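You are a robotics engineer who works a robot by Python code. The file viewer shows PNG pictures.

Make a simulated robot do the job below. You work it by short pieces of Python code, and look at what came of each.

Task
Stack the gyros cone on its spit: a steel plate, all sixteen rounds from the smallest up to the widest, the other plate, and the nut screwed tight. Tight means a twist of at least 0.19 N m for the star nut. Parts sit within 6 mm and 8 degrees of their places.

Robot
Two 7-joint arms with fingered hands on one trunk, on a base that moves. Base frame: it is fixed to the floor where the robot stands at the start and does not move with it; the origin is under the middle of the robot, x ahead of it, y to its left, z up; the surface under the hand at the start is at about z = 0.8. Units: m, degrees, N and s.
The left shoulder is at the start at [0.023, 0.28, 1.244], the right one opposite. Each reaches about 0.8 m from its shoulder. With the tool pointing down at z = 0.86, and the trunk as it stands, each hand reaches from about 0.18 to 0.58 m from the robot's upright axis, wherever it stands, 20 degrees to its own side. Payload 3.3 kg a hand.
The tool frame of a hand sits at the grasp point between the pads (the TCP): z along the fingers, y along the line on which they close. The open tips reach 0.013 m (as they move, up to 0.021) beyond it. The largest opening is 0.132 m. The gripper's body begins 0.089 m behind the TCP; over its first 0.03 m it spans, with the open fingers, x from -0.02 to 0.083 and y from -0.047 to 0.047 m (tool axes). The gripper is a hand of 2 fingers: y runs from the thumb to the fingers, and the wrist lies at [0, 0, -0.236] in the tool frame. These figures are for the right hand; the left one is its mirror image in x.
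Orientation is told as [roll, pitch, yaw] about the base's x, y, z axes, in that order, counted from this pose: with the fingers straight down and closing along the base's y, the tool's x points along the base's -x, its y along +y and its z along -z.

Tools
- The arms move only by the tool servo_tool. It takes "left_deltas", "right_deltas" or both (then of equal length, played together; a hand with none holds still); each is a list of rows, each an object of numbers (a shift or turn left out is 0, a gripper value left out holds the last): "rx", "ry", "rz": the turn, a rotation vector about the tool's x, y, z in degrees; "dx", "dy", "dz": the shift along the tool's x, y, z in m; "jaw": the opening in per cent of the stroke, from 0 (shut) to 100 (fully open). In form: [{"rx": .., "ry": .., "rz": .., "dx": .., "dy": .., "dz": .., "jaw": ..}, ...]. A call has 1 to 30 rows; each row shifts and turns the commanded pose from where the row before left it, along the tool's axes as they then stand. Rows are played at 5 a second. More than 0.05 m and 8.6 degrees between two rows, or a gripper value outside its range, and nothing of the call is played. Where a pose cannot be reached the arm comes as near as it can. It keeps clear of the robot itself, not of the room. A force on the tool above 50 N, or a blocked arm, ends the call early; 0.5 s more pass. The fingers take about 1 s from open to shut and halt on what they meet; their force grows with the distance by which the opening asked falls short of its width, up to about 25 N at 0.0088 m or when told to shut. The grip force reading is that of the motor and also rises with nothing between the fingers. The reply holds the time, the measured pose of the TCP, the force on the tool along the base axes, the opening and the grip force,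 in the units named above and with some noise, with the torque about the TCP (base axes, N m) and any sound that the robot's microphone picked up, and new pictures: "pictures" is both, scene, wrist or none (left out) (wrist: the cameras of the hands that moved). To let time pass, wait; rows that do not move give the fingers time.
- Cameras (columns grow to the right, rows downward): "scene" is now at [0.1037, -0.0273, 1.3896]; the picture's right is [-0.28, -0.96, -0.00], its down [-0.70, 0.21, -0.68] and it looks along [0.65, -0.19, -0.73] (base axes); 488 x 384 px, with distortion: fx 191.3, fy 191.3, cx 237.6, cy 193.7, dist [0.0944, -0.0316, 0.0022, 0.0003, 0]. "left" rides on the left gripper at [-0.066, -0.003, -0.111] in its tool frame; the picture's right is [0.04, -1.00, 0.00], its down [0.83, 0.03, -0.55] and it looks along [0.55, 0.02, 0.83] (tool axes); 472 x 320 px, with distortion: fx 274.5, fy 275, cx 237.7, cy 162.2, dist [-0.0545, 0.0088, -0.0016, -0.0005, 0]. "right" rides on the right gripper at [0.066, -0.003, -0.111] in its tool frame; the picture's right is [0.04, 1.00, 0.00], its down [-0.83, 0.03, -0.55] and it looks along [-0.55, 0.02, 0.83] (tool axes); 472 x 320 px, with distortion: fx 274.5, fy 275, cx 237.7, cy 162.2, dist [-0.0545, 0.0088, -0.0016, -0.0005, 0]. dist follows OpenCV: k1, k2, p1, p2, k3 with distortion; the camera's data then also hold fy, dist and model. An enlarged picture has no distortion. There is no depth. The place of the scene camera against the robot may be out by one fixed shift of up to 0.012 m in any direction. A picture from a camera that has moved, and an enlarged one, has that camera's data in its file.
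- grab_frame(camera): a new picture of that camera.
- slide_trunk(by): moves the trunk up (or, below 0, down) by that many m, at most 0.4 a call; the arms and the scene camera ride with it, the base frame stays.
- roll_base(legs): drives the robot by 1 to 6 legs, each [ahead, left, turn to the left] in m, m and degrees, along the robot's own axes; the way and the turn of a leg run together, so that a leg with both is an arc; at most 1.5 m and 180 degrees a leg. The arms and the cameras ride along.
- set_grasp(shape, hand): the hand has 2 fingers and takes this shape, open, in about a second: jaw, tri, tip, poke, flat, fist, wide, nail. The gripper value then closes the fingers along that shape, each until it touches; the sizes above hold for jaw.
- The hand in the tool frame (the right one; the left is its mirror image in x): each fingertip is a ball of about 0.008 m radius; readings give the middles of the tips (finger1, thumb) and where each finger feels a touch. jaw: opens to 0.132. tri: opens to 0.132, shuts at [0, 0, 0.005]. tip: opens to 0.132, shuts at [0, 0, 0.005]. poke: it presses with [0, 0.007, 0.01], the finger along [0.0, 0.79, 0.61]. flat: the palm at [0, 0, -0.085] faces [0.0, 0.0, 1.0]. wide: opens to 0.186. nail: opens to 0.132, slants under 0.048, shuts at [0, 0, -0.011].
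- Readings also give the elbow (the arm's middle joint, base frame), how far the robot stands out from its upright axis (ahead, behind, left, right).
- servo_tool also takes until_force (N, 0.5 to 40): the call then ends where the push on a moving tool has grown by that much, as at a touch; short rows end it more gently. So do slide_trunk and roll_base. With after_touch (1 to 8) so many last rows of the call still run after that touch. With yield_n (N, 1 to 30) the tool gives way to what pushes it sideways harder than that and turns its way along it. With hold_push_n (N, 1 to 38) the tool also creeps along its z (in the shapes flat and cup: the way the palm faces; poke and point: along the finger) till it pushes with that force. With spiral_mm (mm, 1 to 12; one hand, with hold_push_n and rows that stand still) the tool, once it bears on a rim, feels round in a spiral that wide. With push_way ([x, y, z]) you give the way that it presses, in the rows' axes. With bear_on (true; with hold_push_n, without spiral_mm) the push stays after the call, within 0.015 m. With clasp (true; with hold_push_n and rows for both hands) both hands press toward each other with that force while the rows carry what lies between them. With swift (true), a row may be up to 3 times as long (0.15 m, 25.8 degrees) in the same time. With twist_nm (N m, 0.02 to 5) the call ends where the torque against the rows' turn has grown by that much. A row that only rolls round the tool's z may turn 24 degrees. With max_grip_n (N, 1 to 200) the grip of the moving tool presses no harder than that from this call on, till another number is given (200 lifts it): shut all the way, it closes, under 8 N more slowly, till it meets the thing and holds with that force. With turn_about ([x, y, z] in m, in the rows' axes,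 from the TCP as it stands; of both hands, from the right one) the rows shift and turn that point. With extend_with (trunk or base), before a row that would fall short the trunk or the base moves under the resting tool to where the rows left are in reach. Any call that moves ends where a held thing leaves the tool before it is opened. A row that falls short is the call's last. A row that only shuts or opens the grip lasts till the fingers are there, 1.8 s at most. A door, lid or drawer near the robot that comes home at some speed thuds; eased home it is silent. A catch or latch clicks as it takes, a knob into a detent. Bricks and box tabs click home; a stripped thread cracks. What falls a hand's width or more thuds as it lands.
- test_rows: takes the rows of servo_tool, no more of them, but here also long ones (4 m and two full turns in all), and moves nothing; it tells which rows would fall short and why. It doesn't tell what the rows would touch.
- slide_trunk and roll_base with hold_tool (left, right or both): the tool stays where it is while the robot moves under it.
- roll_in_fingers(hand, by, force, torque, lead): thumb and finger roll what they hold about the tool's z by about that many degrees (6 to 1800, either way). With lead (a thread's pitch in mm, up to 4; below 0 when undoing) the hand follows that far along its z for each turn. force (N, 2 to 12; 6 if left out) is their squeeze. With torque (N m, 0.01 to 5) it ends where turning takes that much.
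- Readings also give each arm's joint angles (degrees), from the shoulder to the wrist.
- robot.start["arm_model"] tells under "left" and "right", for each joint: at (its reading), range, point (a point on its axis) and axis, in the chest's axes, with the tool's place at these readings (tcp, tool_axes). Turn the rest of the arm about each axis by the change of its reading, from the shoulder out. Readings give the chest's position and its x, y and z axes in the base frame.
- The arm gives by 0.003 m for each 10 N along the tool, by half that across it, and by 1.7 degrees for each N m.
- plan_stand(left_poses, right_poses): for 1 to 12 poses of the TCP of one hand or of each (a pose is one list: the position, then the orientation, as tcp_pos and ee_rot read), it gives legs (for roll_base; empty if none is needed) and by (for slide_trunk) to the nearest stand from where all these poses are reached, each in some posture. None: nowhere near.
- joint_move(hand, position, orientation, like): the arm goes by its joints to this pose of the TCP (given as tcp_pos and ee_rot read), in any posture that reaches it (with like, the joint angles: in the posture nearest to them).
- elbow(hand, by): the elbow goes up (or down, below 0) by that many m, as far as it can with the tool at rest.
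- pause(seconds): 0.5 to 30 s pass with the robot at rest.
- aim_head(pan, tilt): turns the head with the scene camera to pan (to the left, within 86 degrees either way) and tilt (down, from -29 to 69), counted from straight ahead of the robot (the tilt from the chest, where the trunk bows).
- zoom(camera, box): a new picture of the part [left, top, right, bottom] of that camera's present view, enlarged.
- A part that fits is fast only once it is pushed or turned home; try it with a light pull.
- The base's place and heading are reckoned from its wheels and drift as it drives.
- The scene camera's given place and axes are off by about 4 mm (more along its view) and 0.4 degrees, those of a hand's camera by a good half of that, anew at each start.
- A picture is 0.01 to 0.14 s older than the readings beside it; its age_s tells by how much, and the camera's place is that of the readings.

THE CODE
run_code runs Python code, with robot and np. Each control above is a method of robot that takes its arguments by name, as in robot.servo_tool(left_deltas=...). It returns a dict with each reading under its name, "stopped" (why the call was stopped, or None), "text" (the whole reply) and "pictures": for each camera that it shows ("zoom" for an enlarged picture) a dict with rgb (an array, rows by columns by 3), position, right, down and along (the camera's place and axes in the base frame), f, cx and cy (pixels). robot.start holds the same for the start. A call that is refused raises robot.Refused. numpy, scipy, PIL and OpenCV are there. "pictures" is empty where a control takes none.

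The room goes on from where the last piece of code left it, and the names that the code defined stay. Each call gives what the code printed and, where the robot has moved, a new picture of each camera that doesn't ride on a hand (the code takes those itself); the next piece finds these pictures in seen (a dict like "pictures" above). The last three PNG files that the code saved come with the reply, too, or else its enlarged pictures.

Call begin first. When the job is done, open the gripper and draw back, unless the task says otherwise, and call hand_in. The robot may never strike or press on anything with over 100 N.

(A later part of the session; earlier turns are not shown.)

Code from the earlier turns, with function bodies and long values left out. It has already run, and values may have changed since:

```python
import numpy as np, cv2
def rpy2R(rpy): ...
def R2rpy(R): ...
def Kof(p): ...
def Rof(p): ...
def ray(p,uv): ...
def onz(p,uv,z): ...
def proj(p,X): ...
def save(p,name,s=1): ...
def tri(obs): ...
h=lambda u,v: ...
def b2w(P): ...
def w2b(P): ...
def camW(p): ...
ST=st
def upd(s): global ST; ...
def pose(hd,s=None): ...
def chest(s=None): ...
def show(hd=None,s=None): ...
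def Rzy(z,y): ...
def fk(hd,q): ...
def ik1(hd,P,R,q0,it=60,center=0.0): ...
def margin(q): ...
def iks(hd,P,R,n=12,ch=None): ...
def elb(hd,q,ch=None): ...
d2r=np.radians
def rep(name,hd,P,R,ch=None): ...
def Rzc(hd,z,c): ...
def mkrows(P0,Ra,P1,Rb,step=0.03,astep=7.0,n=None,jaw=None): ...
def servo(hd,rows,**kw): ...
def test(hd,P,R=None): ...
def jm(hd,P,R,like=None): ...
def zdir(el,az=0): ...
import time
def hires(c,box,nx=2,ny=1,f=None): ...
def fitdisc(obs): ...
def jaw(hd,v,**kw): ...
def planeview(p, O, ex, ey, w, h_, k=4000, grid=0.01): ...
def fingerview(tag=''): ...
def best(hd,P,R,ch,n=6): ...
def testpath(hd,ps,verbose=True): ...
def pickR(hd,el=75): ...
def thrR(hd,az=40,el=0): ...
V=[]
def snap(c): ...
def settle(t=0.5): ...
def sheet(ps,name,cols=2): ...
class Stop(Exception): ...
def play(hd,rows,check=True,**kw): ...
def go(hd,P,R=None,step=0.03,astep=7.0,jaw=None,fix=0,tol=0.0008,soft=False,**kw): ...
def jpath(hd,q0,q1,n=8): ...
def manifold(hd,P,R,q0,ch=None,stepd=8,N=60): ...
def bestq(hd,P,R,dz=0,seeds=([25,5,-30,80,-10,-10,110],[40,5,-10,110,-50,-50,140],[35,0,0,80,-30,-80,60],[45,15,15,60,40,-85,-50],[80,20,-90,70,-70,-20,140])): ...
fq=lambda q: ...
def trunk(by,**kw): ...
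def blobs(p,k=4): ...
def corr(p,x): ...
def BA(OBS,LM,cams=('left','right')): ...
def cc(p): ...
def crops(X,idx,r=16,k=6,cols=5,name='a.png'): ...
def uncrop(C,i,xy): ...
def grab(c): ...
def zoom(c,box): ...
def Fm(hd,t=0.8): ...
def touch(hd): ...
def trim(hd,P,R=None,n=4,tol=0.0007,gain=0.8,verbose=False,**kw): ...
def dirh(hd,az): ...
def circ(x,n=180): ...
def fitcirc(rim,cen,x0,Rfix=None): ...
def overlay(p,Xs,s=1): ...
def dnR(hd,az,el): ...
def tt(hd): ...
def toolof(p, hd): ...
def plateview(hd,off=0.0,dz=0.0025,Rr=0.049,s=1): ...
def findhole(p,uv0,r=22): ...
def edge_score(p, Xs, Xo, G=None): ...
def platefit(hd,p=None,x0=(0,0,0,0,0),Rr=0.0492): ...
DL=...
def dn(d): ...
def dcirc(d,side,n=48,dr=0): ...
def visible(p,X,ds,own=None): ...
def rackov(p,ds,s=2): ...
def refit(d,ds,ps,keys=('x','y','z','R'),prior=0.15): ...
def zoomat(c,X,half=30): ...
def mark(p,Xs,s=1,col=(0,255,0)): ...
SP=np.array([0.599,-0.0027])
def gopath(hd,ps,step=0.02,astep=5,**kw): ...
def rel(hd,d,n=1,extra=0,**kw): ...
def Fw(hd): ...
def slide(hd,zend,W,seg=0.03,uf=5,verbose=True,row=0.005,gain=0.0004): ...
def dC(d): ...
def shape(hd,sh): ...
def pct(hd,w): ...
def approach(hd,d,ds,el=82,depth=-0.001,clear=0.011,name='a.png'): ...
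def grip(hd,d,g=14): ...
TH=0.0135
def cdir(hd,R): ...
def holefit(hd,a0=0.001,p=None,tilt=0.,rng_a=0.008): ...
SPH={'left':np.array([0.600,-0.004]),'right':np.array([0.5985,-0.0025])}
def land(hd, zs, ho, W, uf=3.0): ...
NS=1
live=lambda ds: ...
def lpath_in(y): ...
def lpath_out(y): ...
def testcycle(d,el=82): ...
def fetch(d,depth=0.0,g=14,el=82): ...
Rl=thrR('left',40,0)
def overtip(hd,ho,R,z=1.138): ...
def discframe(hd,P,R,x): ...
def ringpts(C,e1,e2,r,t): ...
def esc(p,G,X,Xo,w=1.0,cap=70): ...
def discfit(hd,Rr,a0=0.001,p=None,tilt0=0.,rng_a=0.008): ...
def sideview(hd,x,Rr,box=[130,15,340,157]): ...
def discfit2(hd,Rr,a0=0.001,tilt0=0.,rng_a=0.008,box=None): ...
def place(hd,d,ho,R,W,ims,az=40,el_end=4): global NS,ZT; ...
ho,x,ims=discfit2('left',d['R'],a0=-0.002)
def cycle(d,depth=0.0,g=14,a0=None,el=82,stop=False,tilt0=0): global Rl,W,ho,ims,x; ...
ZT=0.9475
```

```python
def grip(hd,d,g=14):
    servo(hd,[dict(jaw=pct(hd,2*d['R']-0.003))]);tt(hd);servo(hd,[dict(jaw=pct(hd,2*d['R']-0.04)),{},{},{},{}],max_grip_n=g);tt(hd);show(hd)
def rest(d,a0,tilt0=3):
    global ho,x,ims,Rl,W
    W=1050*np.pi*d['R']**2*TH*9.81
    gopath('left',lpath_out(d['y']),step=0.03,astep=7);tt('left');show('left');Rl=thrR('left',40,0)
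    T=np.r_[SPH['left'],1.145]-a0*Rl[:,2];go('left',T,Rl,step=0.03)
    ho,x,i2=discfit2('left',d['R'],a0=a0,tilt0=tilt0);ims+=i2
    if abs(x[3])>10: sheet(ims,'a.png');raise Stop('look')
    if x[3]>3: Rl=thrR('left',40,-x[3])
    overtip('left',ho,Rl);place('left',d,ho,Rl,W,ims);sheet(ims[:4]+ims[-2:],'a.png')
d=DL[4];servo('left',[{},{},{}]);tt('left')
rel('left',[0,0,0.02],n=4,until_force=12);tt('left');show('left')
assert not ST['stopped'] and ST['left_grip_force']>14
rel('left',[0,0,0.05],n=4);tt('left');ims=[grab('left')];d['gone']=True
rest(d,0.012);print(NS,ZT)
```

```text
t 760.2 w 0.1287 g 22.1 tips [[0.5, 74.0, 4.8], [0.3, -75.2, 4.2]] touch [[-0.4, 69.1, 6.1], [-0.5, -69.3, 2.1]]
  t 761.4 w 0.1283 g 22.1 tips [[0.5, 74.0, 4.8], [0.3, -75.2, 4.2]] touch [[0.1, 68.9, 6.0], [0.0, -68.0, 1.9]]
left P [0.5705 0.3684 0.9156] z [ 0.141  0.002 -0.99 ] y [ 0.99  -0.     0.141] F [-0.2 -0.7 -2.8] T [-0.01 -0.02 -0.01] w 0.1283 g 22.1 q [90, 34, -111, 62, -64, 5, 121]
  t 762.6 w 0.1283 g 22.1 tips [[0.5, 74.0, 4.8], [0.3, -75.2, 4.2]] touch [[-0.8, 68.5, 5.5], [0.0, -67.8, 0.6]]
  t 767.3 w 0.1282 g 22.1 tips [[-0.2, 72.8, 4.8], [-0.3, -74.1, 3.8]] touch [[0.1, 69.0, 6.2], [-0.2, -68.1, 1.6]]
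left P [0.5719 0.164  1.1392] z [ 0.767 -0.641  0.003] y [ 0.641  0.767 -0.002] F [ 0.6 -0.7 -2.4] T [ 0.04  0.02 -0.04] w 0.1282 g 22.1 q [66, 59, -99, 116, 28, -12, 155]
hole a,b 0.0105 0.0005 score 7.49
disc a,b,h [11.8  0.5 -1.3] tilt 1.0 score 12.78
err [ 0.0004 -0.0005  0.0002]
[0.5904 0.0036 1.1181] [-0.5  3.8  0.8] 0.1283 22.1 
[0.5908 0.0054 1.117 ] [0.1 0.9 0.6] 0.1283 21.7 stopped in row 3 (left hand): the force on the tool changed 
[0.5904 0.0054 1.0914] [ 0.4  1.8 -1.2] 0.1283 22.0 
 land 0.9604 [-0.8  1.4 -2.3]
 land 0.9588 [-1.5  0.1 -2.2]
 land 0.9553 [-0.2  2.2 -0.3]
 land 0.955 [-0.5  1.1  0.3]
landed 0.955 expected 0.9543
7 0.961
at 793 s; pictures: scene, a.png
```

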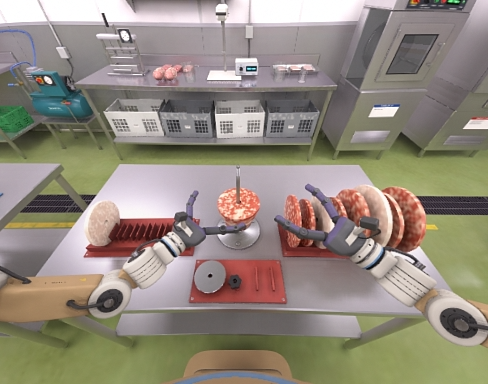

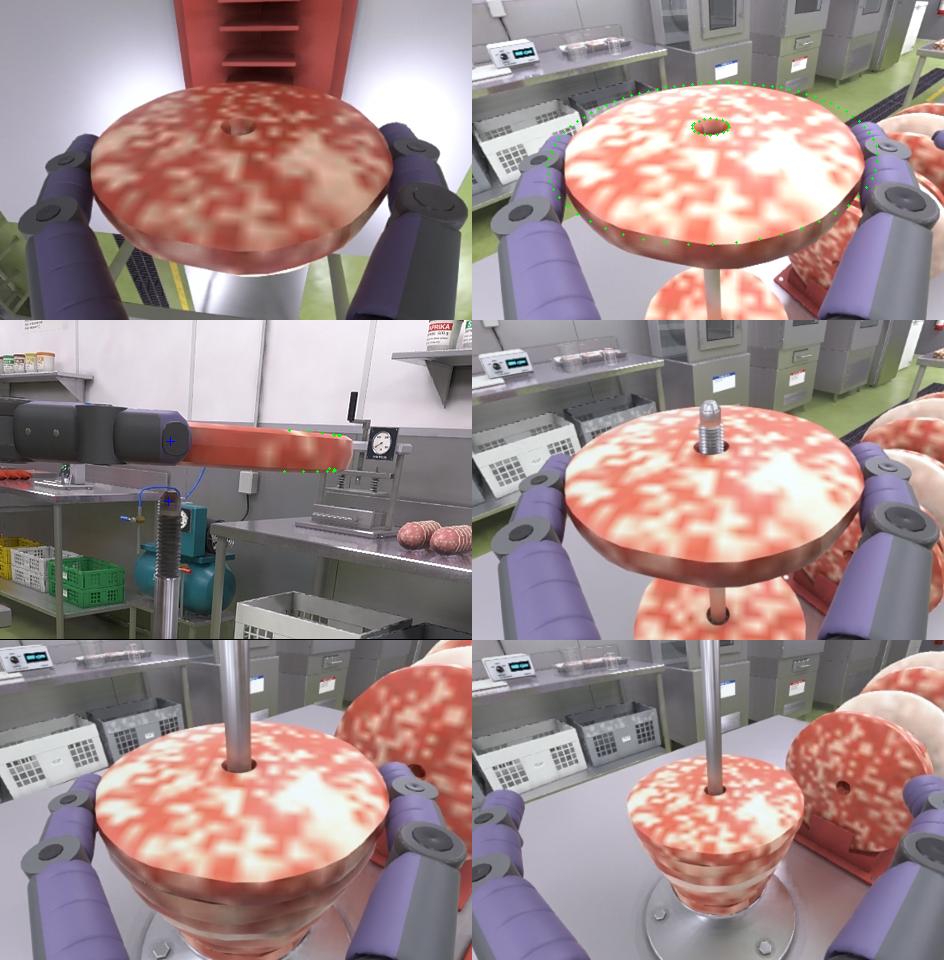

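```python
ZT=0.9615;SPH['left']=np.array([0.5995,-0.003])
def fetch(d,depth=0.0,g=14,el=82):
    if 'every' not in testcycle(d,el): raise Stop('reach')
    gopath('left',lpath_in(d['y']),step=0.035,astep=8)
    ims=approach('left',d,live(DL),depth=depth,el=el);grip('left',d,g)
    if ST['left_grip_force']<0.7*g: sheet(ims+[grab('left')],'a.png');raise Stop('grip')
    rel('left',[0,0,0.02],n=4,until_force=14);tt('left')
    if ST['stopped']: raise Stop(ST['stopped'])
    rel('left',[0,0,0.05],n=4);tt('left');ims.append(grab('left'));d['gone']=True
    return ims
d=DL[6];ims=fetch(d,depth=-0.016,g=23)[1:];rest(d,0.016);print(NS,ZT)
```

```text
every row is in reach
refit dx,dy 0.001 0.001
err [-0.0003  0.0003 -0.0006]
  t 808.1 w 0.1724 g 0.1 tips [[-0.2, 94.9, -7.9], [0.7, -95.4, -8.7]] touch None
  t 809.8 w 0.1461 g 4.4 tips [[0.2, 78.0, 1.6], [-0.8, -80.0, 0.6]] touch [[0.1, 72.1, 3.5], [-0.4, -72.7, -4.3]]
  t 811.2 w 0.1272 g 23.0 tips [[-0.7, 75.8, 3.6], [0.3, -78.8, 2.2]] touch [[-0.1, 71.0, 3.3], [0.7, -70.9, -4.5]]
left P [0.5712 0.4598 0.9075] z [ 0.134  0.002 -0.991] y [0.991 0.001 0.134] F [-1.1  0.3  4.6] T [-0.01  0.05  0.01] w 0.1272 g 23.0 q [87, 36, -113, 43, -63, 14, 102]
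  t 812.4 w 0.1276 g 23.3 tips [[-0.7, 75.8, 3.6], [-0.1, -76.9, 2.9]] touch [[0.8, 70.6, 3.9], [0.7, -71.0, -3.7]]
  t 813.7 w 0.1276 g 22.6 tips [[-0.7, 75.8, 3.6], [-0.1, -76.9, 2.9]] touch [[0.2, 72.0, 4.0], [-0.7, -70.8, -4.3]]
  t 818.6 w 0.1282 g 22.9 tips [[-0.7, 75.8, 3.6], [-0.1, -76.9, 2.9]] touch [[-0.2, 70.9, 3.4], [-0.3, -71.0, -2.4]]
left P [0.5715 0.1605 1.1434] z [ 0.766 -0.643  0.   ] y [0.643 0.766 0.   ] F [ 0.1 -0.2 -2.9] T [ 0.07  0.05 -0.02] w 0.1282 g 22.9 q [68, 59, -100, 117, 28, -12, 156]
hole a,b 0.018 0.001 score 6.91
disc a,b,h [19.3  1.  -1.6] tilt 2.5 score 14.45
err [0.0001 0.0006 0.0005]
[0.5854 0.0077 1.115 ] [ 0.6  1.  -0.3] 0.1282 23.4 
[0.5845 0.0082 1.0904] [-0.1 -0.   0.1] 0.1283 23.0 
 land 0.9675 [ 0.2  0.5 -0.2]
landed 0.9675 expected 0.9683
8 0.975
at 837 s; pictures: scene, a.png
```

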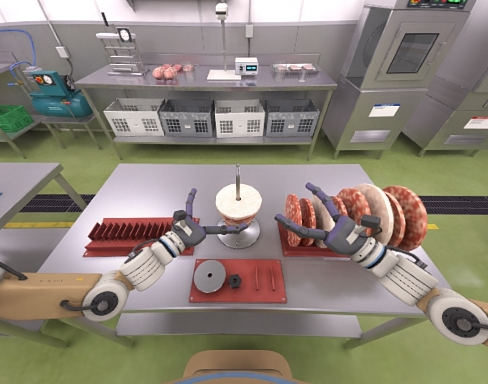

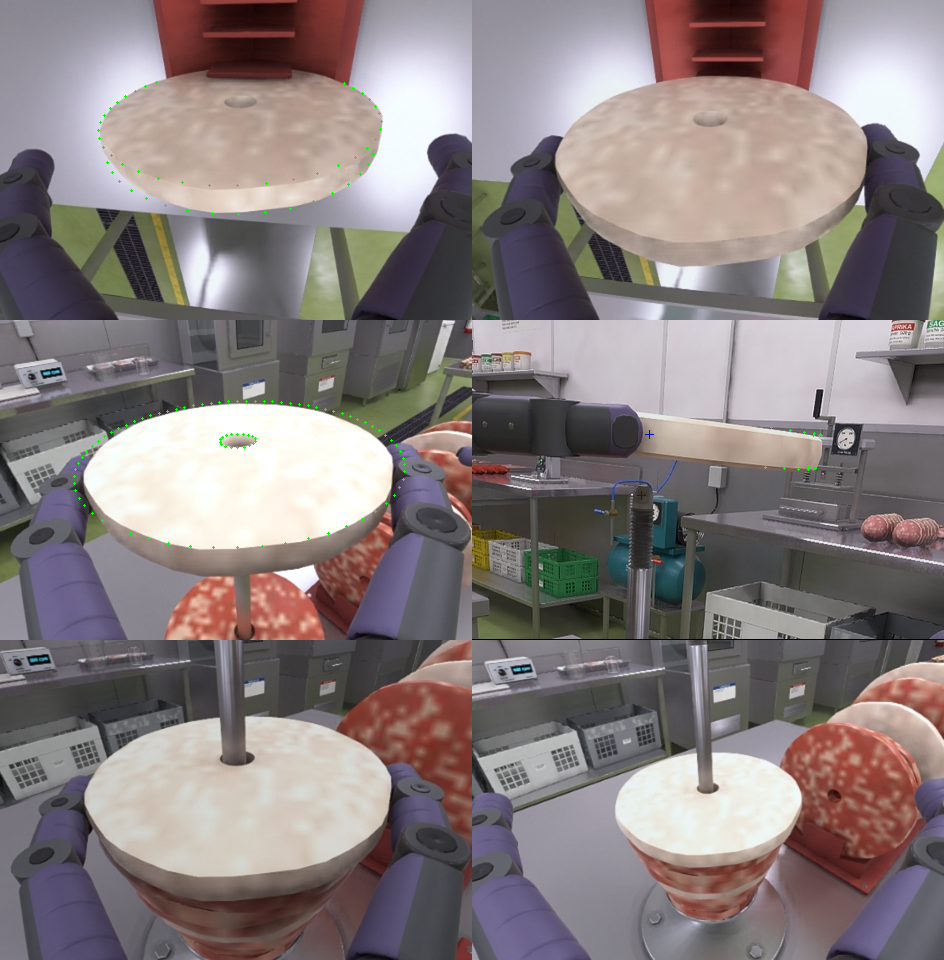

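```python
OBSL=(np.r_[SP,1.10]-0.20*dirh('left',48),thrR('left',48,-10))
go('left',[0.50,0.10,1.07],thrR('left',45,-5));go('left',*OBSL,jaw=72);show('left')
DR=[dict(x=0.5695-0.0003*i,y=-0.1875-0.046*i,R=r,lean=0.,z=0.807+1.079*r) for i,r in enumerate([0.088,0.080,0.092,0.084,0.100,0.108,0.096,0.104])]
def rpath_in(y,zt=1.13): 
    yy=min(y,-0.28);return [([0.54,-0.17,1.14],thrR('right',40,0)),([0.57,-0.22,1.17],thrR('right',30,0)),([0.57,0.5*(yy-0.24),1.16],Rzc('right',zdir(32,15),[0,0.55,1])),([0.56,yy,zt],pickR('right',60))]
t=testpath('right',rpath_in(-0.28)+[([0.55,-0.2,1.11],pickR('right',70)),([0.55,-0.35,1.11],pickR('right',70)),([0.55,-0.48,1.11],pickR('right',70))])
```

```text
left P [0.4668 0.1462 1.1003] z [ 0.663 -0.728  0.174] y [0.74  0.673 0.   ] F [-0.2 -1.6  0.9] T [0.05 0.03 0.02] w 0.1351 g 0.1 q [52, 59, -111, 119, 51, 7, 139]
right hand would fall short: row 3, 4 (row 3: joint 5, 7 at its end (1 is at the shoulder); short by 0.008 m and 9.0 degrees; another posture of the arm reaches the last pose; with extend_with the robot looks for a place from which the rows are in reach)
at 840 s; pictures: scene
```

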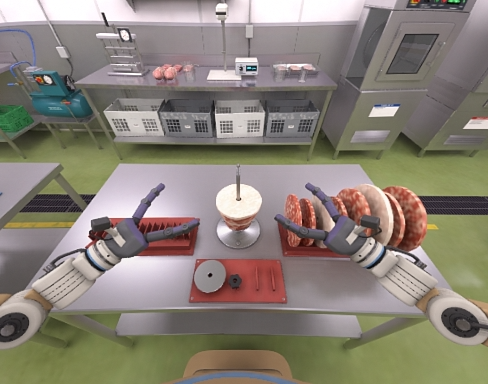

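```python
trunk(0.08);go('left',*OBSL);show()
t=testpath('right',rpath_in(-0.28)+[([0.55,-0.2,1.11],pickR('right',70)),([0.55,-0.35,1.11],pickR('right',70)),([0.55,-0.48,1.11],pickR('right',70))])
if 'every' in t:
    shape('right','wide');gopath('right',rpath_in(-0.28),step=0.035,astep=8);VR=[]
    for P in([0.55,-0.2,1.10],[0.55,-0.32,1.11],[0.55,-0.43,1.12],[0.55,-0.5,1.12]):
        go('right',P,pickR('right',72));settle();VR.append(grab('right'));show('right')
    ps=VR+[cc(V[i]) for i in(0,2,3,16)]
    for d in DR: b=refit(d,DR,ps);print({k:round(v,4) for k,v in d.items()},round(b,2))
    sheet([rackov(p,DR)[:,220:720] for p in VR],'a.png')
```

```text
left P [0.4627 0.1443 1.1017] z [ 0.66  -0.73   0.177] y [ 0.742  0.67  -0.004] F [0.2 0.5 0.3] T [0.01 0.01 0.01] w 0.1327 g 0.2 q [12, 50, -63, 105, 26, 22, 131]
right P [ 0.472  -0.1421  1.1806] z [0.661 0.729 0.179] y [ 0.741 -0.672  0.004] F [-0.5  0.9 -0.6] T [0.01 0.02 0.01] w 0.119 g 0.1 q [4, 51, -41, 120, 10, 11, 130]
every row is in reach
right P [ 0.5501 -0.197   1.1006] z [ 0.309 -0.002 -0.951] y [0.951 0.001 0.309] F [-0.5  0.5  0.8] T [-0.03  0.   -0.02] w 0.1858 g 0.2 q [99, 24, -99, 91, -78, -8, 157]
right P [ 0.5479 -0.3195  1.1086] z [ 0.309 -0.    -0.951] y [0.951 0.    0.309] F [ 0.5  0.1 -0.3] T [-0.02 -0.01 -0.01] w 0.1858 g 0.1 q [104, 43, -105, 95, -72, -4, 142]
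right P [ 0.5501 -0.4328  1.1188] z [ 0.309 -0.    -0.951] y [0.951 0.    0.309] F [-0.8  0.3 -0.1] T [ 0.04 -0.01  0.07] w 0.1858 g 0.0 q [107, 55, -108, 85, -71, 1, 120]
right P [ 0.5535 -0.4979  1.1212] z [ 0.309 -0.    -0.951] y [0.951 0.    0.309] F [ 0.3 -0.1  0. ] T [-0.02  0.01  0.01] w 0.1858 g 0.0 q [107, 58, -109, 73, -70, 5, 106]
{'x': 0.569, 'y': -0.1885, 'R': 0.088, 'lean': 0.0, 'z': 0.9035} 7.67
{'x': 0.5692, 'y': -0.2355, 'R': 0.08, 'lean': 0.0, 'z': 0.8933} 8.35
{'x': 0.5674, 'y': -0.2805, 'R': 0.092, 'lean': 0.0, 'z': 0.9078} 7.75
{'x': 0.5676, 'y': -0.3275, 'R': 0.084, 'lean': 0.0, 'z': 0.8976} 8.74
{'x': 0.5668, 'y': -0.3735, 'R': 0.1, 'lean': 0.0, 'z': 0.9149} 7.92
{'x': 0.5665, 'y': -0.419, 'R': 0.108, 'lean': 0.0, 'z': 0.9245} 8.1
{'x': 0.5667, 'y': -0.4655, 'R': 0.096, 'lean': 0.0, 'z': 0.9106} 9.01
{'x': 0.5659, 'y': -0.5115, 'R': 0.104, 'lean': 0.0, 'z': 0.9202} 8.54
at 856 s; pictures: scene, a.png
```

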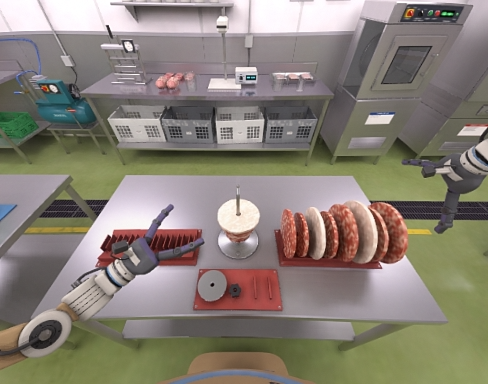

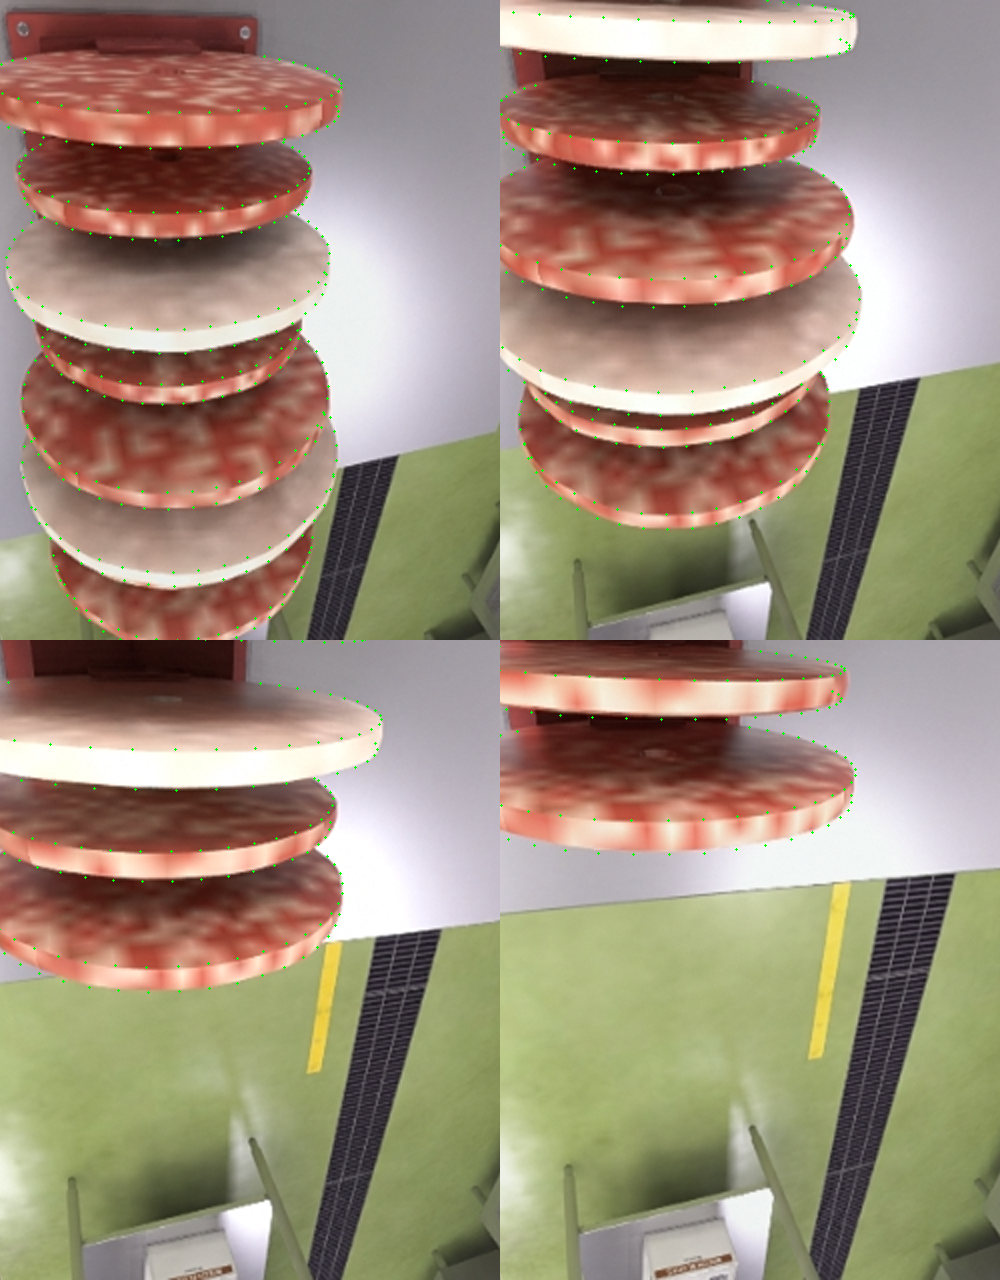

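```python
def rpath_out(y):
    yy=min(y,-0.28);return [([0.56,y,1.125],pickR('right',72)),([0.56,yy,1.14],pickR('right',60)),([0.57,0.5*(yy-0.24),1.17],Rzc('right',zdir(32,15),[0,0.55,1])),([0.57,-0.19,1.175],thrR('right',38,0))]
def rfetch(d,depth,g=24,el=80,come=True,clear=0.011):
    C=dC(d);Rk=pickR('right',el)
    pin=(rpath_in(d['y']) if come else [])+[([0.55,d['y'],1.11],pickR('right',72))]
    t=testpath('right',pin+[(C-0.12*Rk[:,2],Rk),(C+depth*Rk[:,2],Rk),(C+[0,0,0.1],Rk)]+rpath_out(d['y'])+[(np.r_[SP,1.16]+depth*dirh('right',40),thrR('right',40,0)),(np.r_[SP,ZT]+depth*dirh('right',40),thrR('right',40,0))])
    if 'every' not in t: raise Stop('reach')
    gopath('right',pin,step=0.035,astep=8)
    ims=approach('right',d,live(DR),depth=depth,el=el,clear=clear);grip('right',d,g)
    if ST['right_grip_force']<0.7*g: sheet(ims+[grab('right')],'a.png');raise Stop('grip')
    rel('right',[0,0,0.015],n=5,until_force=16);tt('right');show('right')
    if ST['stopped']: raise Stop(ST['stopped'])
    rel('right',[0,0,0.06],n=5);tt('right');show('right');ims.append(grab('right'))
    if ST['stopped']: raise Stop(ST['stopped'])
    d['gone']=True
    return ims
def rrest(d,a0,tilt0=4,go_on=True,maxtilt=12):
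    global ho,x,ims,Rl,W
    W=1050*np.pi*d['R']**2*TH*9.81;Rl=thrR('right',40,0)
    T=np.r_[SPH['right'],1.16]-a0*Rl[:,2]
    gopath('right',rpath_out(d['y'])+[(T+[-0.03,-0.03,0.01],Rl),(T,Rl)],step=0.03,astep=7);tt('right');show('right')
    ho,x,i2=discfit2('right',d['R'],a0=a0,tilt0=tilt0);ims+=i2
    if abs(x[3])>maxtilt or not go_on: sheet(ims,'a.png');raise Stop('look')
    if x[3]>2: Rl=thrR('right',40,-x[3]-1)
    overtip('right',ho,Rl);place('right',d,ho,Rl,W,ims);sheet(ims[:4]+ims[-2:],'a.png')
d=DR[1];ims=rfetch(d,-0.020,come=False)[1:]
rrest(d,0.021);print(NS,ZT)
```

```text
every row is in reach
refit dx,dy 0.0005 -0.0015
err [-0.003   0.0019  0.0001]
  t 868.7 w 0.1815 g 0.1 tips [[0.0, 97.7, -9.9], [-0.8, -99.8, -12.6]] touch None
  t 869.6 w 0.156 g 0.1 tips [[-0.3, 83.7, -0.8], [-0.3, -86.8, -3.2]] touch [[0.0, 75.1, -8.5], [0.5, -78.2, -8.6]]
  t 871.1 w 0.151 g 14.4 tips [[-1.0, 80.0, 0.4], [0.4, -82.9, -1.3]] touch [[-0.1, 74.0, -1.6], [0.6, -75.9, -4.7]]
right P [ 0.5651 -0.2349  0.9148] z [ 0.172 -0.    -0.985] y [ 0.985 -0.002  0.172] F [-1.9  0.2  3.8] T [-0.01  0.01 -0.02] w 0.151 g 14.4 q [80, 17, -113, 58, -56, -2, 135]
Traceback (most recent call last):
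  File "code102", line 27, in <module>
    d=DR[1];ims=rfetch(d,-0.020,come=False)[1:]
                ~~~~~~^^^^^^^^^^^^^^^^^^^^^
  File "code102", line 11, in rfetch
    if ST['right_grip_force']<0.7*g: sheet(ims+[grab('right')],'a.png');raise Stop('grip')
                                                                        ^^^^^^^^^^^^^^^^^^
Stop: grip
at 871 s; pictures: scene, a.png
```

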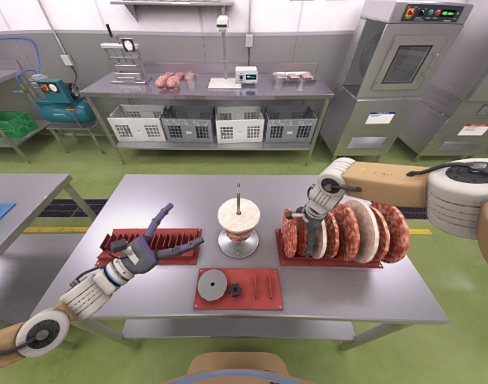

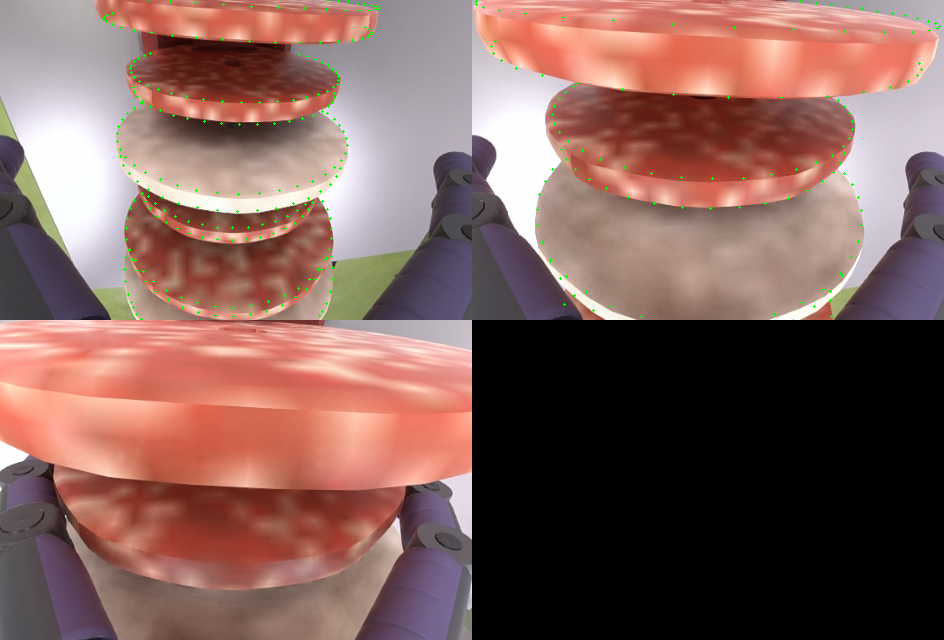

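```python
servo('right',[{},{},{},{},{}]);tt('right');show('right')
rel('right',[0,0,0.015],n=5,until_force=16);tt('right');show('right');print(Fm('right',1));tt('right')
save(grab('right'),'a.png',1.5)
```

```text
t 872.6 w 0.1447 g 23.3 tips [[-0.6, 77.7, 2.6], [-0.4, -80.7, 0.4]] touch [[-0.5, 71.4, 0.1], [0.2, -75.2, -2.9]]
right P [ 0.5648 -0.2346  0.9133] z [ 0.175  0.002 -0.985] y [0.985 0.001 0.175] F [-1.8  0.2  4.6] T [-0.    0.07 -0.04] w 0.1447 g 23.3 q [80, 17, -113, 59, -56, -2, 135]
  t 874.0 w 0.1432 g 24.2 tips [[-0.6, 77.7, 2.6], [0.2, -80.6, 0.6]] touch [[-0.6, 72.4, 1.0], [0.1, -73.5, -3.1]]
right P [ 0.5637 -0.2356  0.9293] z [ 0.177  0.002 -0.984] y [0.984 0.001 0.177] F [-0.5 -0.1 -3.8] T [ 0.02 -0.01  0.01] w 0.1432 g 24.2 q [82, 18, -112, 62, -58, -4, 136]
[ 0.0098  0.0019 -3.02  ]
  t 875.0 w 0.1432 g 23.8 tips [[-0.6, 77.7, 2.6], [0.2, -80.6, 0.6]] touch [[0.7, 73.1, 0.5], [-0.2, -74.1, -2.9]]
at 875 s; pictures: scene, a.png
```

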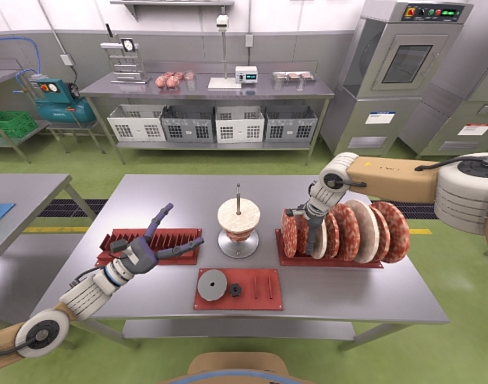

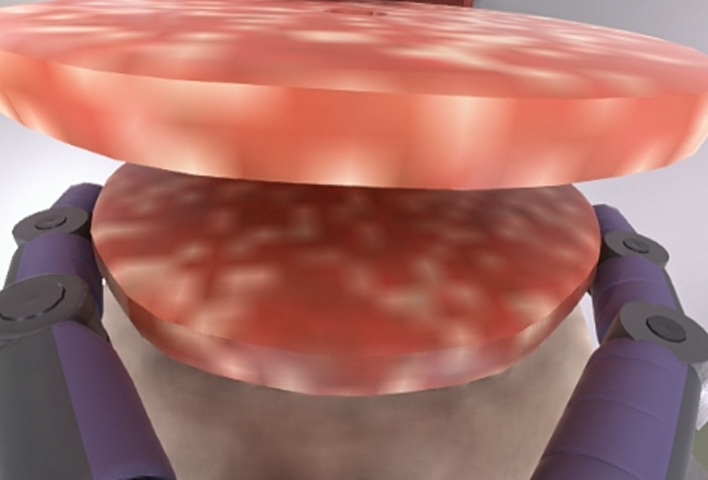

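```python
def grip(hd,d,g=14):
    servo(hd,[dict(jaw=pct(hd,2*d['R']-0.003))]);servo(hd,[dict(jaw=pct(hd,2*d['R']-0.045)),{},{},{}],max_grip_n=g);tt(hd)
    for k in range(5):
        if ST[hd+'_grip_force']>0.92*g: break
        servo(hd,[{},{},{},{}])
    tt(hd);show(hd)
rel('right',[0,0,0.06],n=5);tt('right');ims=[grab('right')];d['gone']=True
rrest(d,0.021);print(NS,ZT)
```

```text
t 876.4 w 0.1431 g 23.5 tips [[-0.6, 77.7, 2.6], [0.5, -79.3, 0.8]] touch [[0.5, 72.3, 1.2], [0.2, -74.8, -2.4]]
  t 883.0 w 0.1422 g 23.9 tips [[-0.6, 77.7, 2.6], [0.4, -79.0, 0.7]] touch [[0.7, 72.7, 2.0], [0.4, -73.4, -0.6]]
right P [ 0.5844 -0.0157  1.1572] z [ 0.763  0.647 -0.006] y [ 0.647 -0.763 -0.006] F [ 0.7  0.4 -3.1] T [-0.08  0.01  0.03] w 0.1422 g 23.9 q [49, 30, -86, 100, 28, -19, 140]
hole a,b 0.0225 0.0005 score 5.99
disc a,b,h [22.   0.5 -1.3] tilt 12.5 score 10.11
Traceback (most recent call last):
  File "code104", line 9, in <module>
    rrest(d,0.021);print(NS,ZT)
    ~~~~~^^^^^^^^^
  File "code102", line 24, in rrest
    if abs(x[3])>maxtilt or not go_on: sheet(ims,'a.png');raise Stop('look')
                                                          ^^^^^^^^^^^^^^^^^^
Stop: look
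at 883 s; pictures: scene, a.png
```

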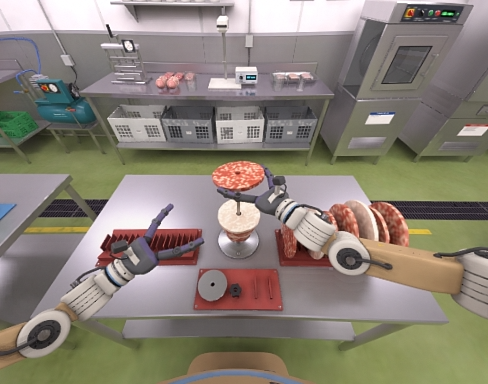

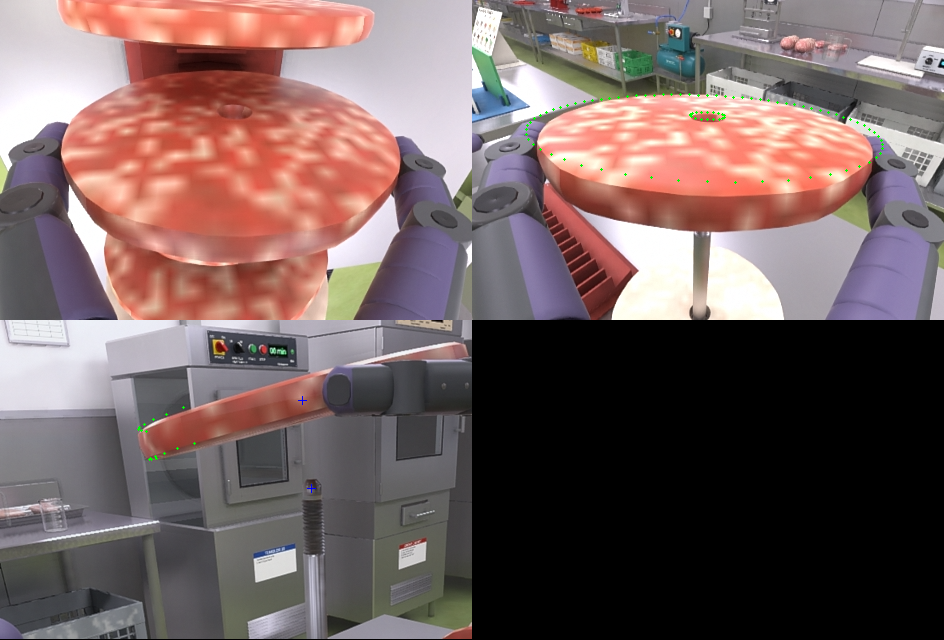

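```python
ho,x,i2=discfit2('right',d['R'],a0=0.021,tilt0=14);ims=i2
tl=min(x[3]+4,24);Rl=thrR('right',40,-tl)
hb=ho.copy();print(hb,tl)
T=np.r_[SPH['right'],1.137]-Rl@hb
print(test('right',T,Rl))
sheet(ims,'a.png')
```

```text
hole a,b 0.019 0.006 score 3.76
disc a,b,h [15.8  5.9 -3.2] tilt 10.0 score 11.88
[-0.0032  0.0059  0.0158] 14.0
every row is in reach
right fingertips at the last pose, as now bent (base frame): [[0.624, -0.315, 1.137], [0.547, -0.178, 1.136]]
at 883 s; pictures: scene, a.png
```

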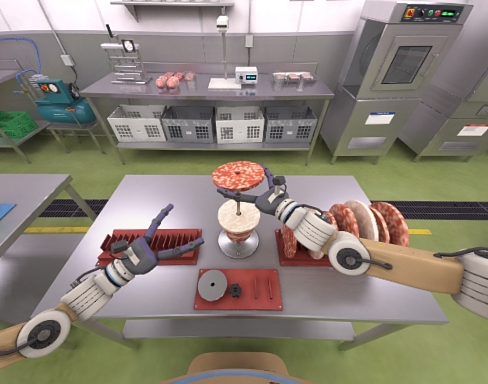

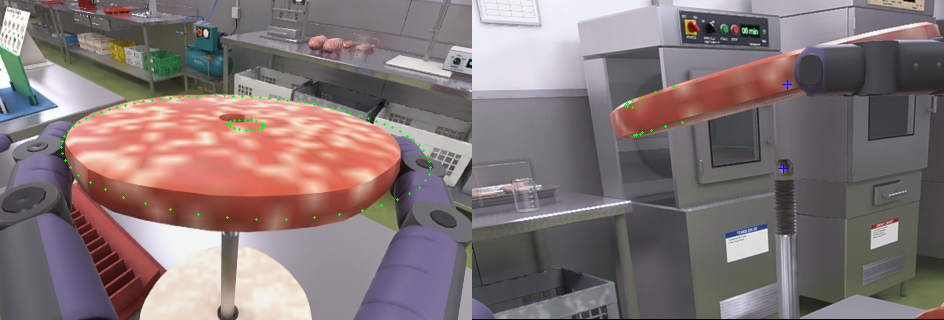

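```python
ho=np.array([-0.0045,0.0005,0.021]);Rl=thrR('right',40,-20)
T=np.r_[SPH['right'],1.136]-Rl@ho
go('right',T,Rl,step=0.01,astep=6);e=pose('right')[0]-T;print(e)
rel('right',[-0.7*e[0],-0.7*e[1],0]) if np.hypot(*e[:2])>0.002 else None
rel('right',[0,0,-0.04],n=8,until_force=5);show('right');tt('right')
sheet([grab('right'),zoom('left',[110,5,360,175])],'a.png')
```

```text
[-0.0032  0.0015  0.0006]
right P [ 0.5829 -0.015   1.092 ] z [0.72  0.604 0.342] y [ 0.641 -0.768  0.006] F [ 0.1  0.3 -3.2] T [-0.05  0.03 -0.01] w 0.1421 g 23.4 q [33, 11, -82, 57, 50, 24, 143]
  t 887.8 w 0.1421 g 23.4 tips [[-0.6, 77.7, 2.6], [0.4, -79.0, 0.7]] touch [[0.1, 73.2, 2.2], [-0.3, -72.8, -0.8]]
at 888 s; pictures: scene, a.png
```

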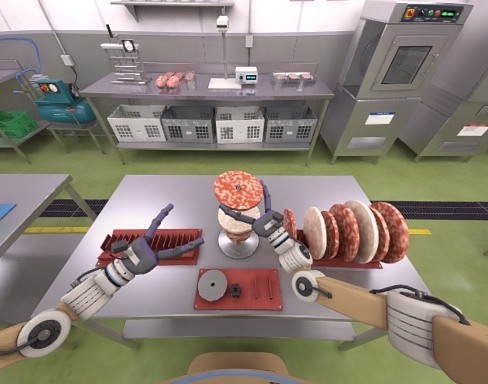

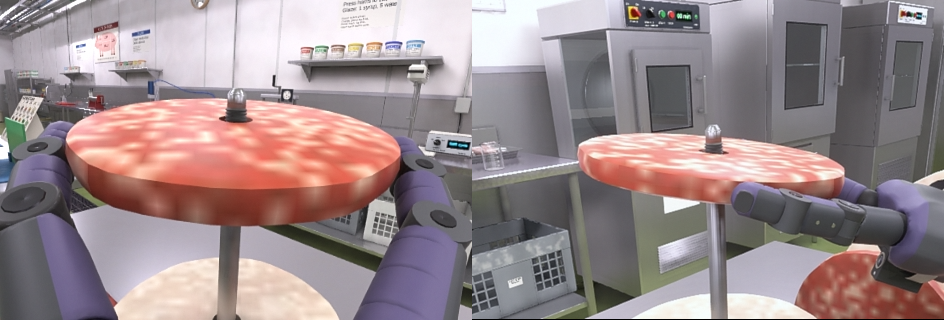

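```python
Rl=thrR('right',35,-9);go('right',np.r_[SPH['right'],1.07]-Rl@ho,Rl,step=0.005,astep=2,until_force=8);show('right');W=3.0
def finish(hd,d,ho,W,az,ims):
    global ZT,NS
    zc=ZT+TH/2;P,R=pose(hd)
    if (P+R@ho)[2]>zc+0.03:
        r=slide(hd,zc+0.025-(R@ho)[2],W,seg=0.04,uf=6,row=0.005)
        if r!='end': raise Stop('slide '+r)
    z=land(hd,zc,ho,W);print('landed',round(z,4),'expected',round(zc,4));ims.append(grab(hd))
    if abs(z-zc)>0.008: sheet(ims,'a.png');raise Stop('land')
    jaw(hd,100,max_grip_n=200);ZT+=TH;NS+=1;tt(hd)
    P,_=pose(hd);go(hd,P+[0,0,0.0]-0.03*dirh(hd,az),step=0.015);go(hd,P+[0,0,0.05]-0.07*dirh(hd,az),thrR(hd,az,0),step=0.025);ims.append(grab(hd))
ims=[];finish('right',d,ho,W,35,ims);ims.append(zoom('left',[110,100,360,270]));sheet(ims,'a.png');print(NS,ZT)
```

```text
right P [ 0.5807 -0.0158  1.0709] z [0.807 0.567 0.162] y [ 0.575 -0.818 -0.002] F [ 0.1 -0.2 -2.3] T [-0.05  0.07  0.  ] w 0.1421 g 23.3 q [34, 16, -87, 72, 47, 4, 137]
[ 0.581  -0.015   1.0323] [ 0.2 -0.5  0.3] 0.1421 24.3 
[ 0.5806 -0.0142  1.0086] [-0.5 -0.7  0. ] 0.1421 24.4 
 land 0.9807 [-1.  -1.   1.4]
landed 0.9807 expected 0.9818
  t 898.3 w 0.1853 g 0.0 tips [[-0.1, 100.9, -12.2], [0.2, -101.3, -14.5]] touch None
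9 0.9884999999999999
at 901 s; pictures: scene, a.png
```

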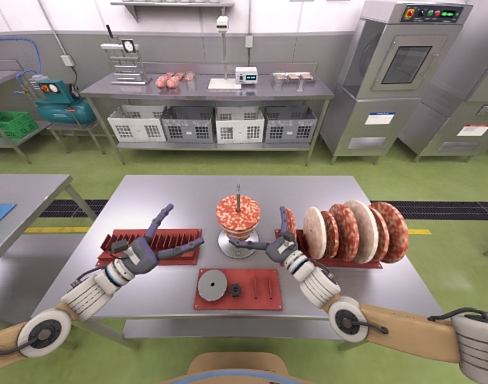

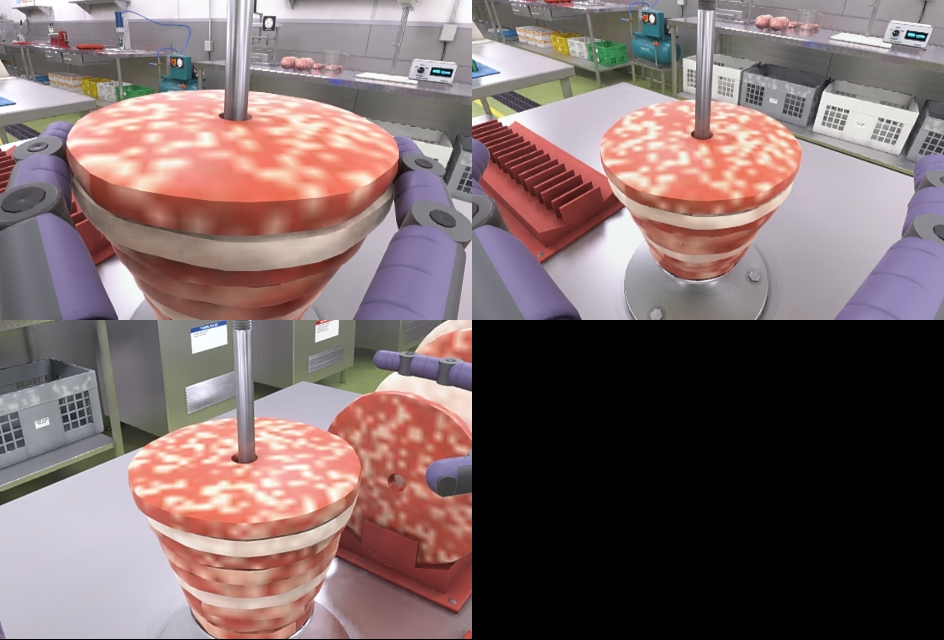

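```python
print(ST['trunk travel left (down, up)']);c0,M0=chest();print(c0)
def wheel(hd,phi,C,rho,e,cs):
    ph=d2r(phi);u=np.array([0,-np.sin(ph),np.cos(ph)])*(1 if hd=='right' else -1)
    z=np.cos(d2r(e))*np.array([1.,0,0])-np.sin(d2r(e))*u
    R=Rzc(hd,z,cs*u)   # cs=+1: camera on the outer side of the disc
    return np.array(C)+rho*u-0.005*z,R
def track(hd,poses,dz=0,n=10,show_n=2):
    ch=(c0+[0,0,dz],M0);res=[]
    for q in iks(hd,*poses[0],n=n,ch=ch):
        qs=[q];ok=True
        for P,R in poses[1:]:
            q,e=ik1(hd,M0.T@(P-ch[0]),M0.T@R,q,center=0.3,it=25)
            if e>1e-3 or np.abs(q-qs[-1]).max()>60: ok=False;break
            qs.append(q)
        if ok: res.append((min(margin(q) for q in qs),qs))
    res.sort(key=lambda r:-r[0]);return res
Cw=lambda phi:np.array([0.60,0.0,1.255-0.09*(1-np.cos(d2r(phi)))])
t0=time.time()
for hd,es in(('right',(30,50)),('left',(10,30))):
  for e in es:
    for cs in(1,-1):
      for dz in(0,0.08):
        r=track(hd,[wheel(hd,ph,Cw(ph),0.09,e,cs) for ph in range(0,91,10)],dz,n=8)
        print(hd,e,cs,dz,[(int(m),qs[0].round().astype(int).tolist(),qs[-1].round().astype(int).tolist()) for m,qs in r[:2]])
print(time.time()-t0)
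```

```text
[-0.652, 0.109]
[0.0625 0.0024 1.3694]
right 30 1 0 [(10, [133, -12, -109, 83, -73, -15, -84], [50, 38, -91, 105, 38, -25, -131])]
right 30 1 0.08 [(5, [69, -3, -72, 94, 36, -102, 126], [6, -18, 18, 89, -45, -14, 167])]
right 30 -1 0 [(9, [132, -12, -107, 83, -75, -16, 95], [38, 36, -71, 106, 27, -22, 43])]
right 30 -1 0.08 [(13, [65, -4, -63, 96, 12, -101, -39], [11, 16, -31, 93, 0, -3, 19]), (12, [68, -3, -70, 95, 31, -102, -50], [11, 16, -31, 93, 0, -3, 19])]
right 50 1 0 [(5, [135, -17, -115, 57, -70, 18, -104], [51, 44, -80, 95, 14, 5, -118])]
right 50 1 0.08 [(9, [124, -14, -110, 68, -70, 2, -97], [46, 37, -86, 79, 24, 15, -119])]
right 50 -1 0 [(5, [134, -17, -113, 56, -72, 16, 75], [42, 42, -64, 95, 3, 6, 55])]
right 50 -1 0.08 [(9, [123, -13, -109, 67, -71, 1, 82], [35, 35, -63, 80, 5, 17, 48])]
left 10 1 0 [(6, [80, -16, -126, 74, -41, -101, 75], [94, 0, -133, 102, -59, -95, 11]), (5, [23, -17, -62, 67, 63, -2, -87], [42, 18, -88, 101, 69, -39, -162])]
left 10 1 0.08 [(0, [69, -23, -145, 56, -22, -94, 70], [83, -11, -147, 86, -60, -93, 26])]
left 10 -1 0 [(6, [79, -17, -125, 72, -47, -101, -100], [90, 0, -128, 100, -74, -96, -158]), (5, [22, -18, -59, 68, 61, 0, 91], [21, 10, -57, 104, 47, -28, 3])]
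left 10 -1 0.08 []
left 30 1 0 []
left 30 1 0.08 []
left 30 -1 0 []
left 30 -1 0.08 []
8.3949453830719
at 901 s; pictures: none, as the robot has not moved
```

```python
XH=np.array([1.,0,0])
def wheel(hd,phi,C,rho,e,cs=-1,beta=0):
    ph=d2r(phi);u=np.array([0,-np.sin(ph),np.cos(ph)])*(1 if hd=='right' else -1)
    z=np.cos(d2r(e))*XH-np.sin(d2r(e))*u;R=Rzc(hd,z,cs*u)
    return np.array(C)+rho*(np.cos(d2r(beta))*u-np.sin(d2r(beta))*XH)-0.005*z,R
for x0,y0,z0 in((0.56,0.04,1.2),(0.56,0.08,1.2),(0.54,0.06,1.22),(0.58,0.08,1.2)):
  Cw=lambda ph:np.array([x0,y0,z0])+(np.array([0.6,0,1.16])-[x0,y0,z0])*(ph/90)**2
  for dz in(-0.04,0.0,0.04):
    out=[]
    for hd,e0,e1,be in(('right',35,40,0),('left',15,35,10),('left',25,35,0)):
        r=track(hd,[wheel(hd,ph,Cw(ph),0.09,e0+(e1-e0)*ph/90,-1,be) for ph in range(0,91,10)],dz,n=8)
        r=[k for k in r if abs(k[1][-1][6])<100]
        out.append((hd[0],e0,int(r[0][0]),r[0][1][0].round().astype(int).tolist()) if r else (hd[0],e0,None))
    print(x0,y0,z0,dz,out)
```

```text
0.56 0.04 1.2 -0.04 [('r', 35, None), ('l', 15, 12, [7, -11, -55, 83, 55, 12, 85]), ('l', 25, 7, [10, -15, -47, 67, 50, 31, 92])]
0.56 0.04 1.2 0.0 [('r', 35, 2, [131, -21, -108, 82, -75, -12, 104]), ('l', 15, 10, [6, -13, -53, 73, 54, 19, 91]), ('l', 25, 2, [10, -20, -38, 54, 45, 43, 94])]
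0.56 0.04 1.2 0.04 [('r', 35, 1, [124, -22, -110, 83, -76, -18, 107]), ('l', 15, 6, [6, -17, -46, 60, 52, 29, 96]), ('l', 25, None)]
0.56 0.08 1.2 -0.04 [('r', 35, None), ('l', 15, 18, [4, -5, -52, 92, 51, 10, 84]), ('l', 25, 12, [5, -10, -41, 77, 41, 30, 88])]
0.56 0.08 1.2 0.0 [('r', 35, None), ('l', 15, 16, [3, -6, -49, 82, 49, 17, 90]), ('l', 25, 10, [8, -12, -41, 63, 47, 37, 98])]
0.56 0.08 1.2 0.04 [('r', 35, 4, [68, -18, -70, 83, 24, -105, -42]), ('l', 15, 13, [3, -10, -45, 70, 47, 26, 95]), ('l', 25, 4, [8, -18, -27, 50, 35, 52, 94])]
0.54 0.06 1.22 -0.04 [('r', 35, 0, [138, -23, -102, 74, -80, -4, 98]), ('l', 15, 16, [3, -7, -56, 96, 53, 9, 78]), ('l', 25, 14, [7, -9, -52, 81, 51, 24, 88])]
0.54 0.06 1.22 0.0 [('r', 35, 0, [129, -23, -99, 77, -84, -14, 101]), ('l', 15, 15, [1, -8, -53, 87, 52, 16, 85]), ('l', 25, 10, [5, -13, -45, 70, 47, 34, 92])]
0.54 0.06 1.22 0.04 [('r', 35, None), ('l', 15, 12, [1, -10, -49, 76, 50, 24, 90]), ('l', 25, 5, [5, -17, -36, 57, 43, 46, 94])]
0.58 0.08 1.2 -0.04 [('r', 35, None), ('l', 15, 18, [8, -5, -52, 87, 52, 8, 87]), ('l', 25, 13, [12, -9, -46, 70, 49, 27, 95])]
0.58 0.08 1.2 0.0 [('r', 35, 0, [71, -21, -62, 77, 20, -104, -45]), ('l', 15, 16, [7, -7, -49, 78, 50, 16, 92]), ('l', 25, 8, [10, -15, -34, 60, 39, 40, 93])]
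0.58 0.08 1.2 0.04 [('r', 35, 4, [66, -19, -63, 79, 8, -101, -34]), ('l', 15, 12, [6, -11, -43, 66, 47, 26, 96]), ('l', 25, 3, [12, -20, -20, 46, 26, 54, 88])]
at 901 s; pictures: none, as the robot has not moved
```

```python
def rimpose(phi,C,e,a=0.024):
    ph=d2r(phi);u=np.array([0,-np.sin(ph),np.cos(ph)]);n=np.array([0,np.cos(ph),np.sin(ph)])
    z=np.cos(d2r(e))*XH-np.sin(d2r(e))*u;return np.array(C)-a*z,Rzc('right',z,n)
for x0,y0,z0 in((0.575,0.0,1.23),(0.575,0.02,1.23),(0.6,0.01,1.23)):
  for p0 in(0,20):
    Cw=lambda ph:np.array([x0,y0,z0])+(np.array([0.6,0,1.16])-[x0,y0,z0])*((ph-p0)/(90-p0))**2
    phs=range(p0,91,10)
    for dz in(0.0,0.05):
        out=[]
        for e in(35,50):
            r=track('right',[rimpose(ph,Cw(ph),e) for ph in phs],dz,n=8);out.append(('rim',e,int(r[0][0]),r[0][1][0].round().astype(int).tolist()) if r else ('rim',e,None))
        for hd,e0,e1,be in(('right',30,40,0),('left',10,35,10)):
            r=track(hd,[wheel(hd,ph,Cw(ph),0.08,e0+(e1-e0)*ph/90,-1,be) for ph in phs],dz,n=8);r=[k for k in r if abs(k[1][-1][6])<100]
            out.append((hd[0],int(r[0][0])) if r else (hd[0],None))
        print(x0,y0,p0,dz,out)
```

```text
0.575 0.0 0 0.0 [('rim', 35, 6, [59, -5, -59, 103, 1, -109, 58]), ('rim', 50, None), ('r', None), ('l', 5)]
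0.575 0.0 0 0.05 [('rim', 35, 11, [54, -2, -62, 102, -8, -104, 69]), ('rim', 50, None), ('r', None), ('l', 2)]
0.575 0.0 20 0.0 [('rim', 35, None), ('rim', 50, None), ('r', None), ('l', 15)]
0.575 0.0 20 0.05 [('rim', 35, 22, [51, 6, -68, 110, 28, -93, 56]), ('rim', 50, None), ('r', 14), ('l', 13)]
0.575 0.02 0 0.0 [('rim', 35, 6, [64, -7, -68, 98, 18, -108, 50]), ('rim', 50, None), ('r', None), ('l', 9)]
0.575 0.02 0 0.05 [('rim', 35, 12, [58, -4, -68, 98, 4, -103, 64]), ('rim', 50, None), ('r', 10), ('l', 6)]
0.575 0.02 20 0.0 [('rim', 35, 16, [52, -3, -55, 108, 8, -99, 64]), ('rim', 50, None), ('r', None), ('l', 19)]
0.575 0.02 20 0.05 [('rim', 35, 22, [51, 3, -65, 107, 15, -92, 66]), ('rim', 50, None), ('r', 9), ('l', 16)]
0.6 0.01 0 0.0 [('rim', 35, 10, [64, -6, -67, 94, 26, -104, 42]), ('rim', 50, 0, [114, -13, -95, 66, -82, -14, 169]), ('r', 8), ('l', None)]
0.6 0.01 0 0.05 [('rim', 35, 16, [59, -3, -69, 94, 16, -99, 53]), ('rim', 50, None), ('r', 11), ('l', 3)]
0.6 0.01 20 0.0 [('rim', 35, 17, [49, -5, -43, 105, -12, -95, 71]), ('rim', 50, 0, [98, 4, -74, 84, -82, -31, 172]), ('r', 15), ('l', 16)]
0.6 0.01 20 0.05 [('rim', 35, None), ('rim', 50, 2, [91, 5, -75, 87, -78, -37, 170]), ('r', 13), ('l', 12)]
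at 901 s; pictures: none, as the robot has not moved
```

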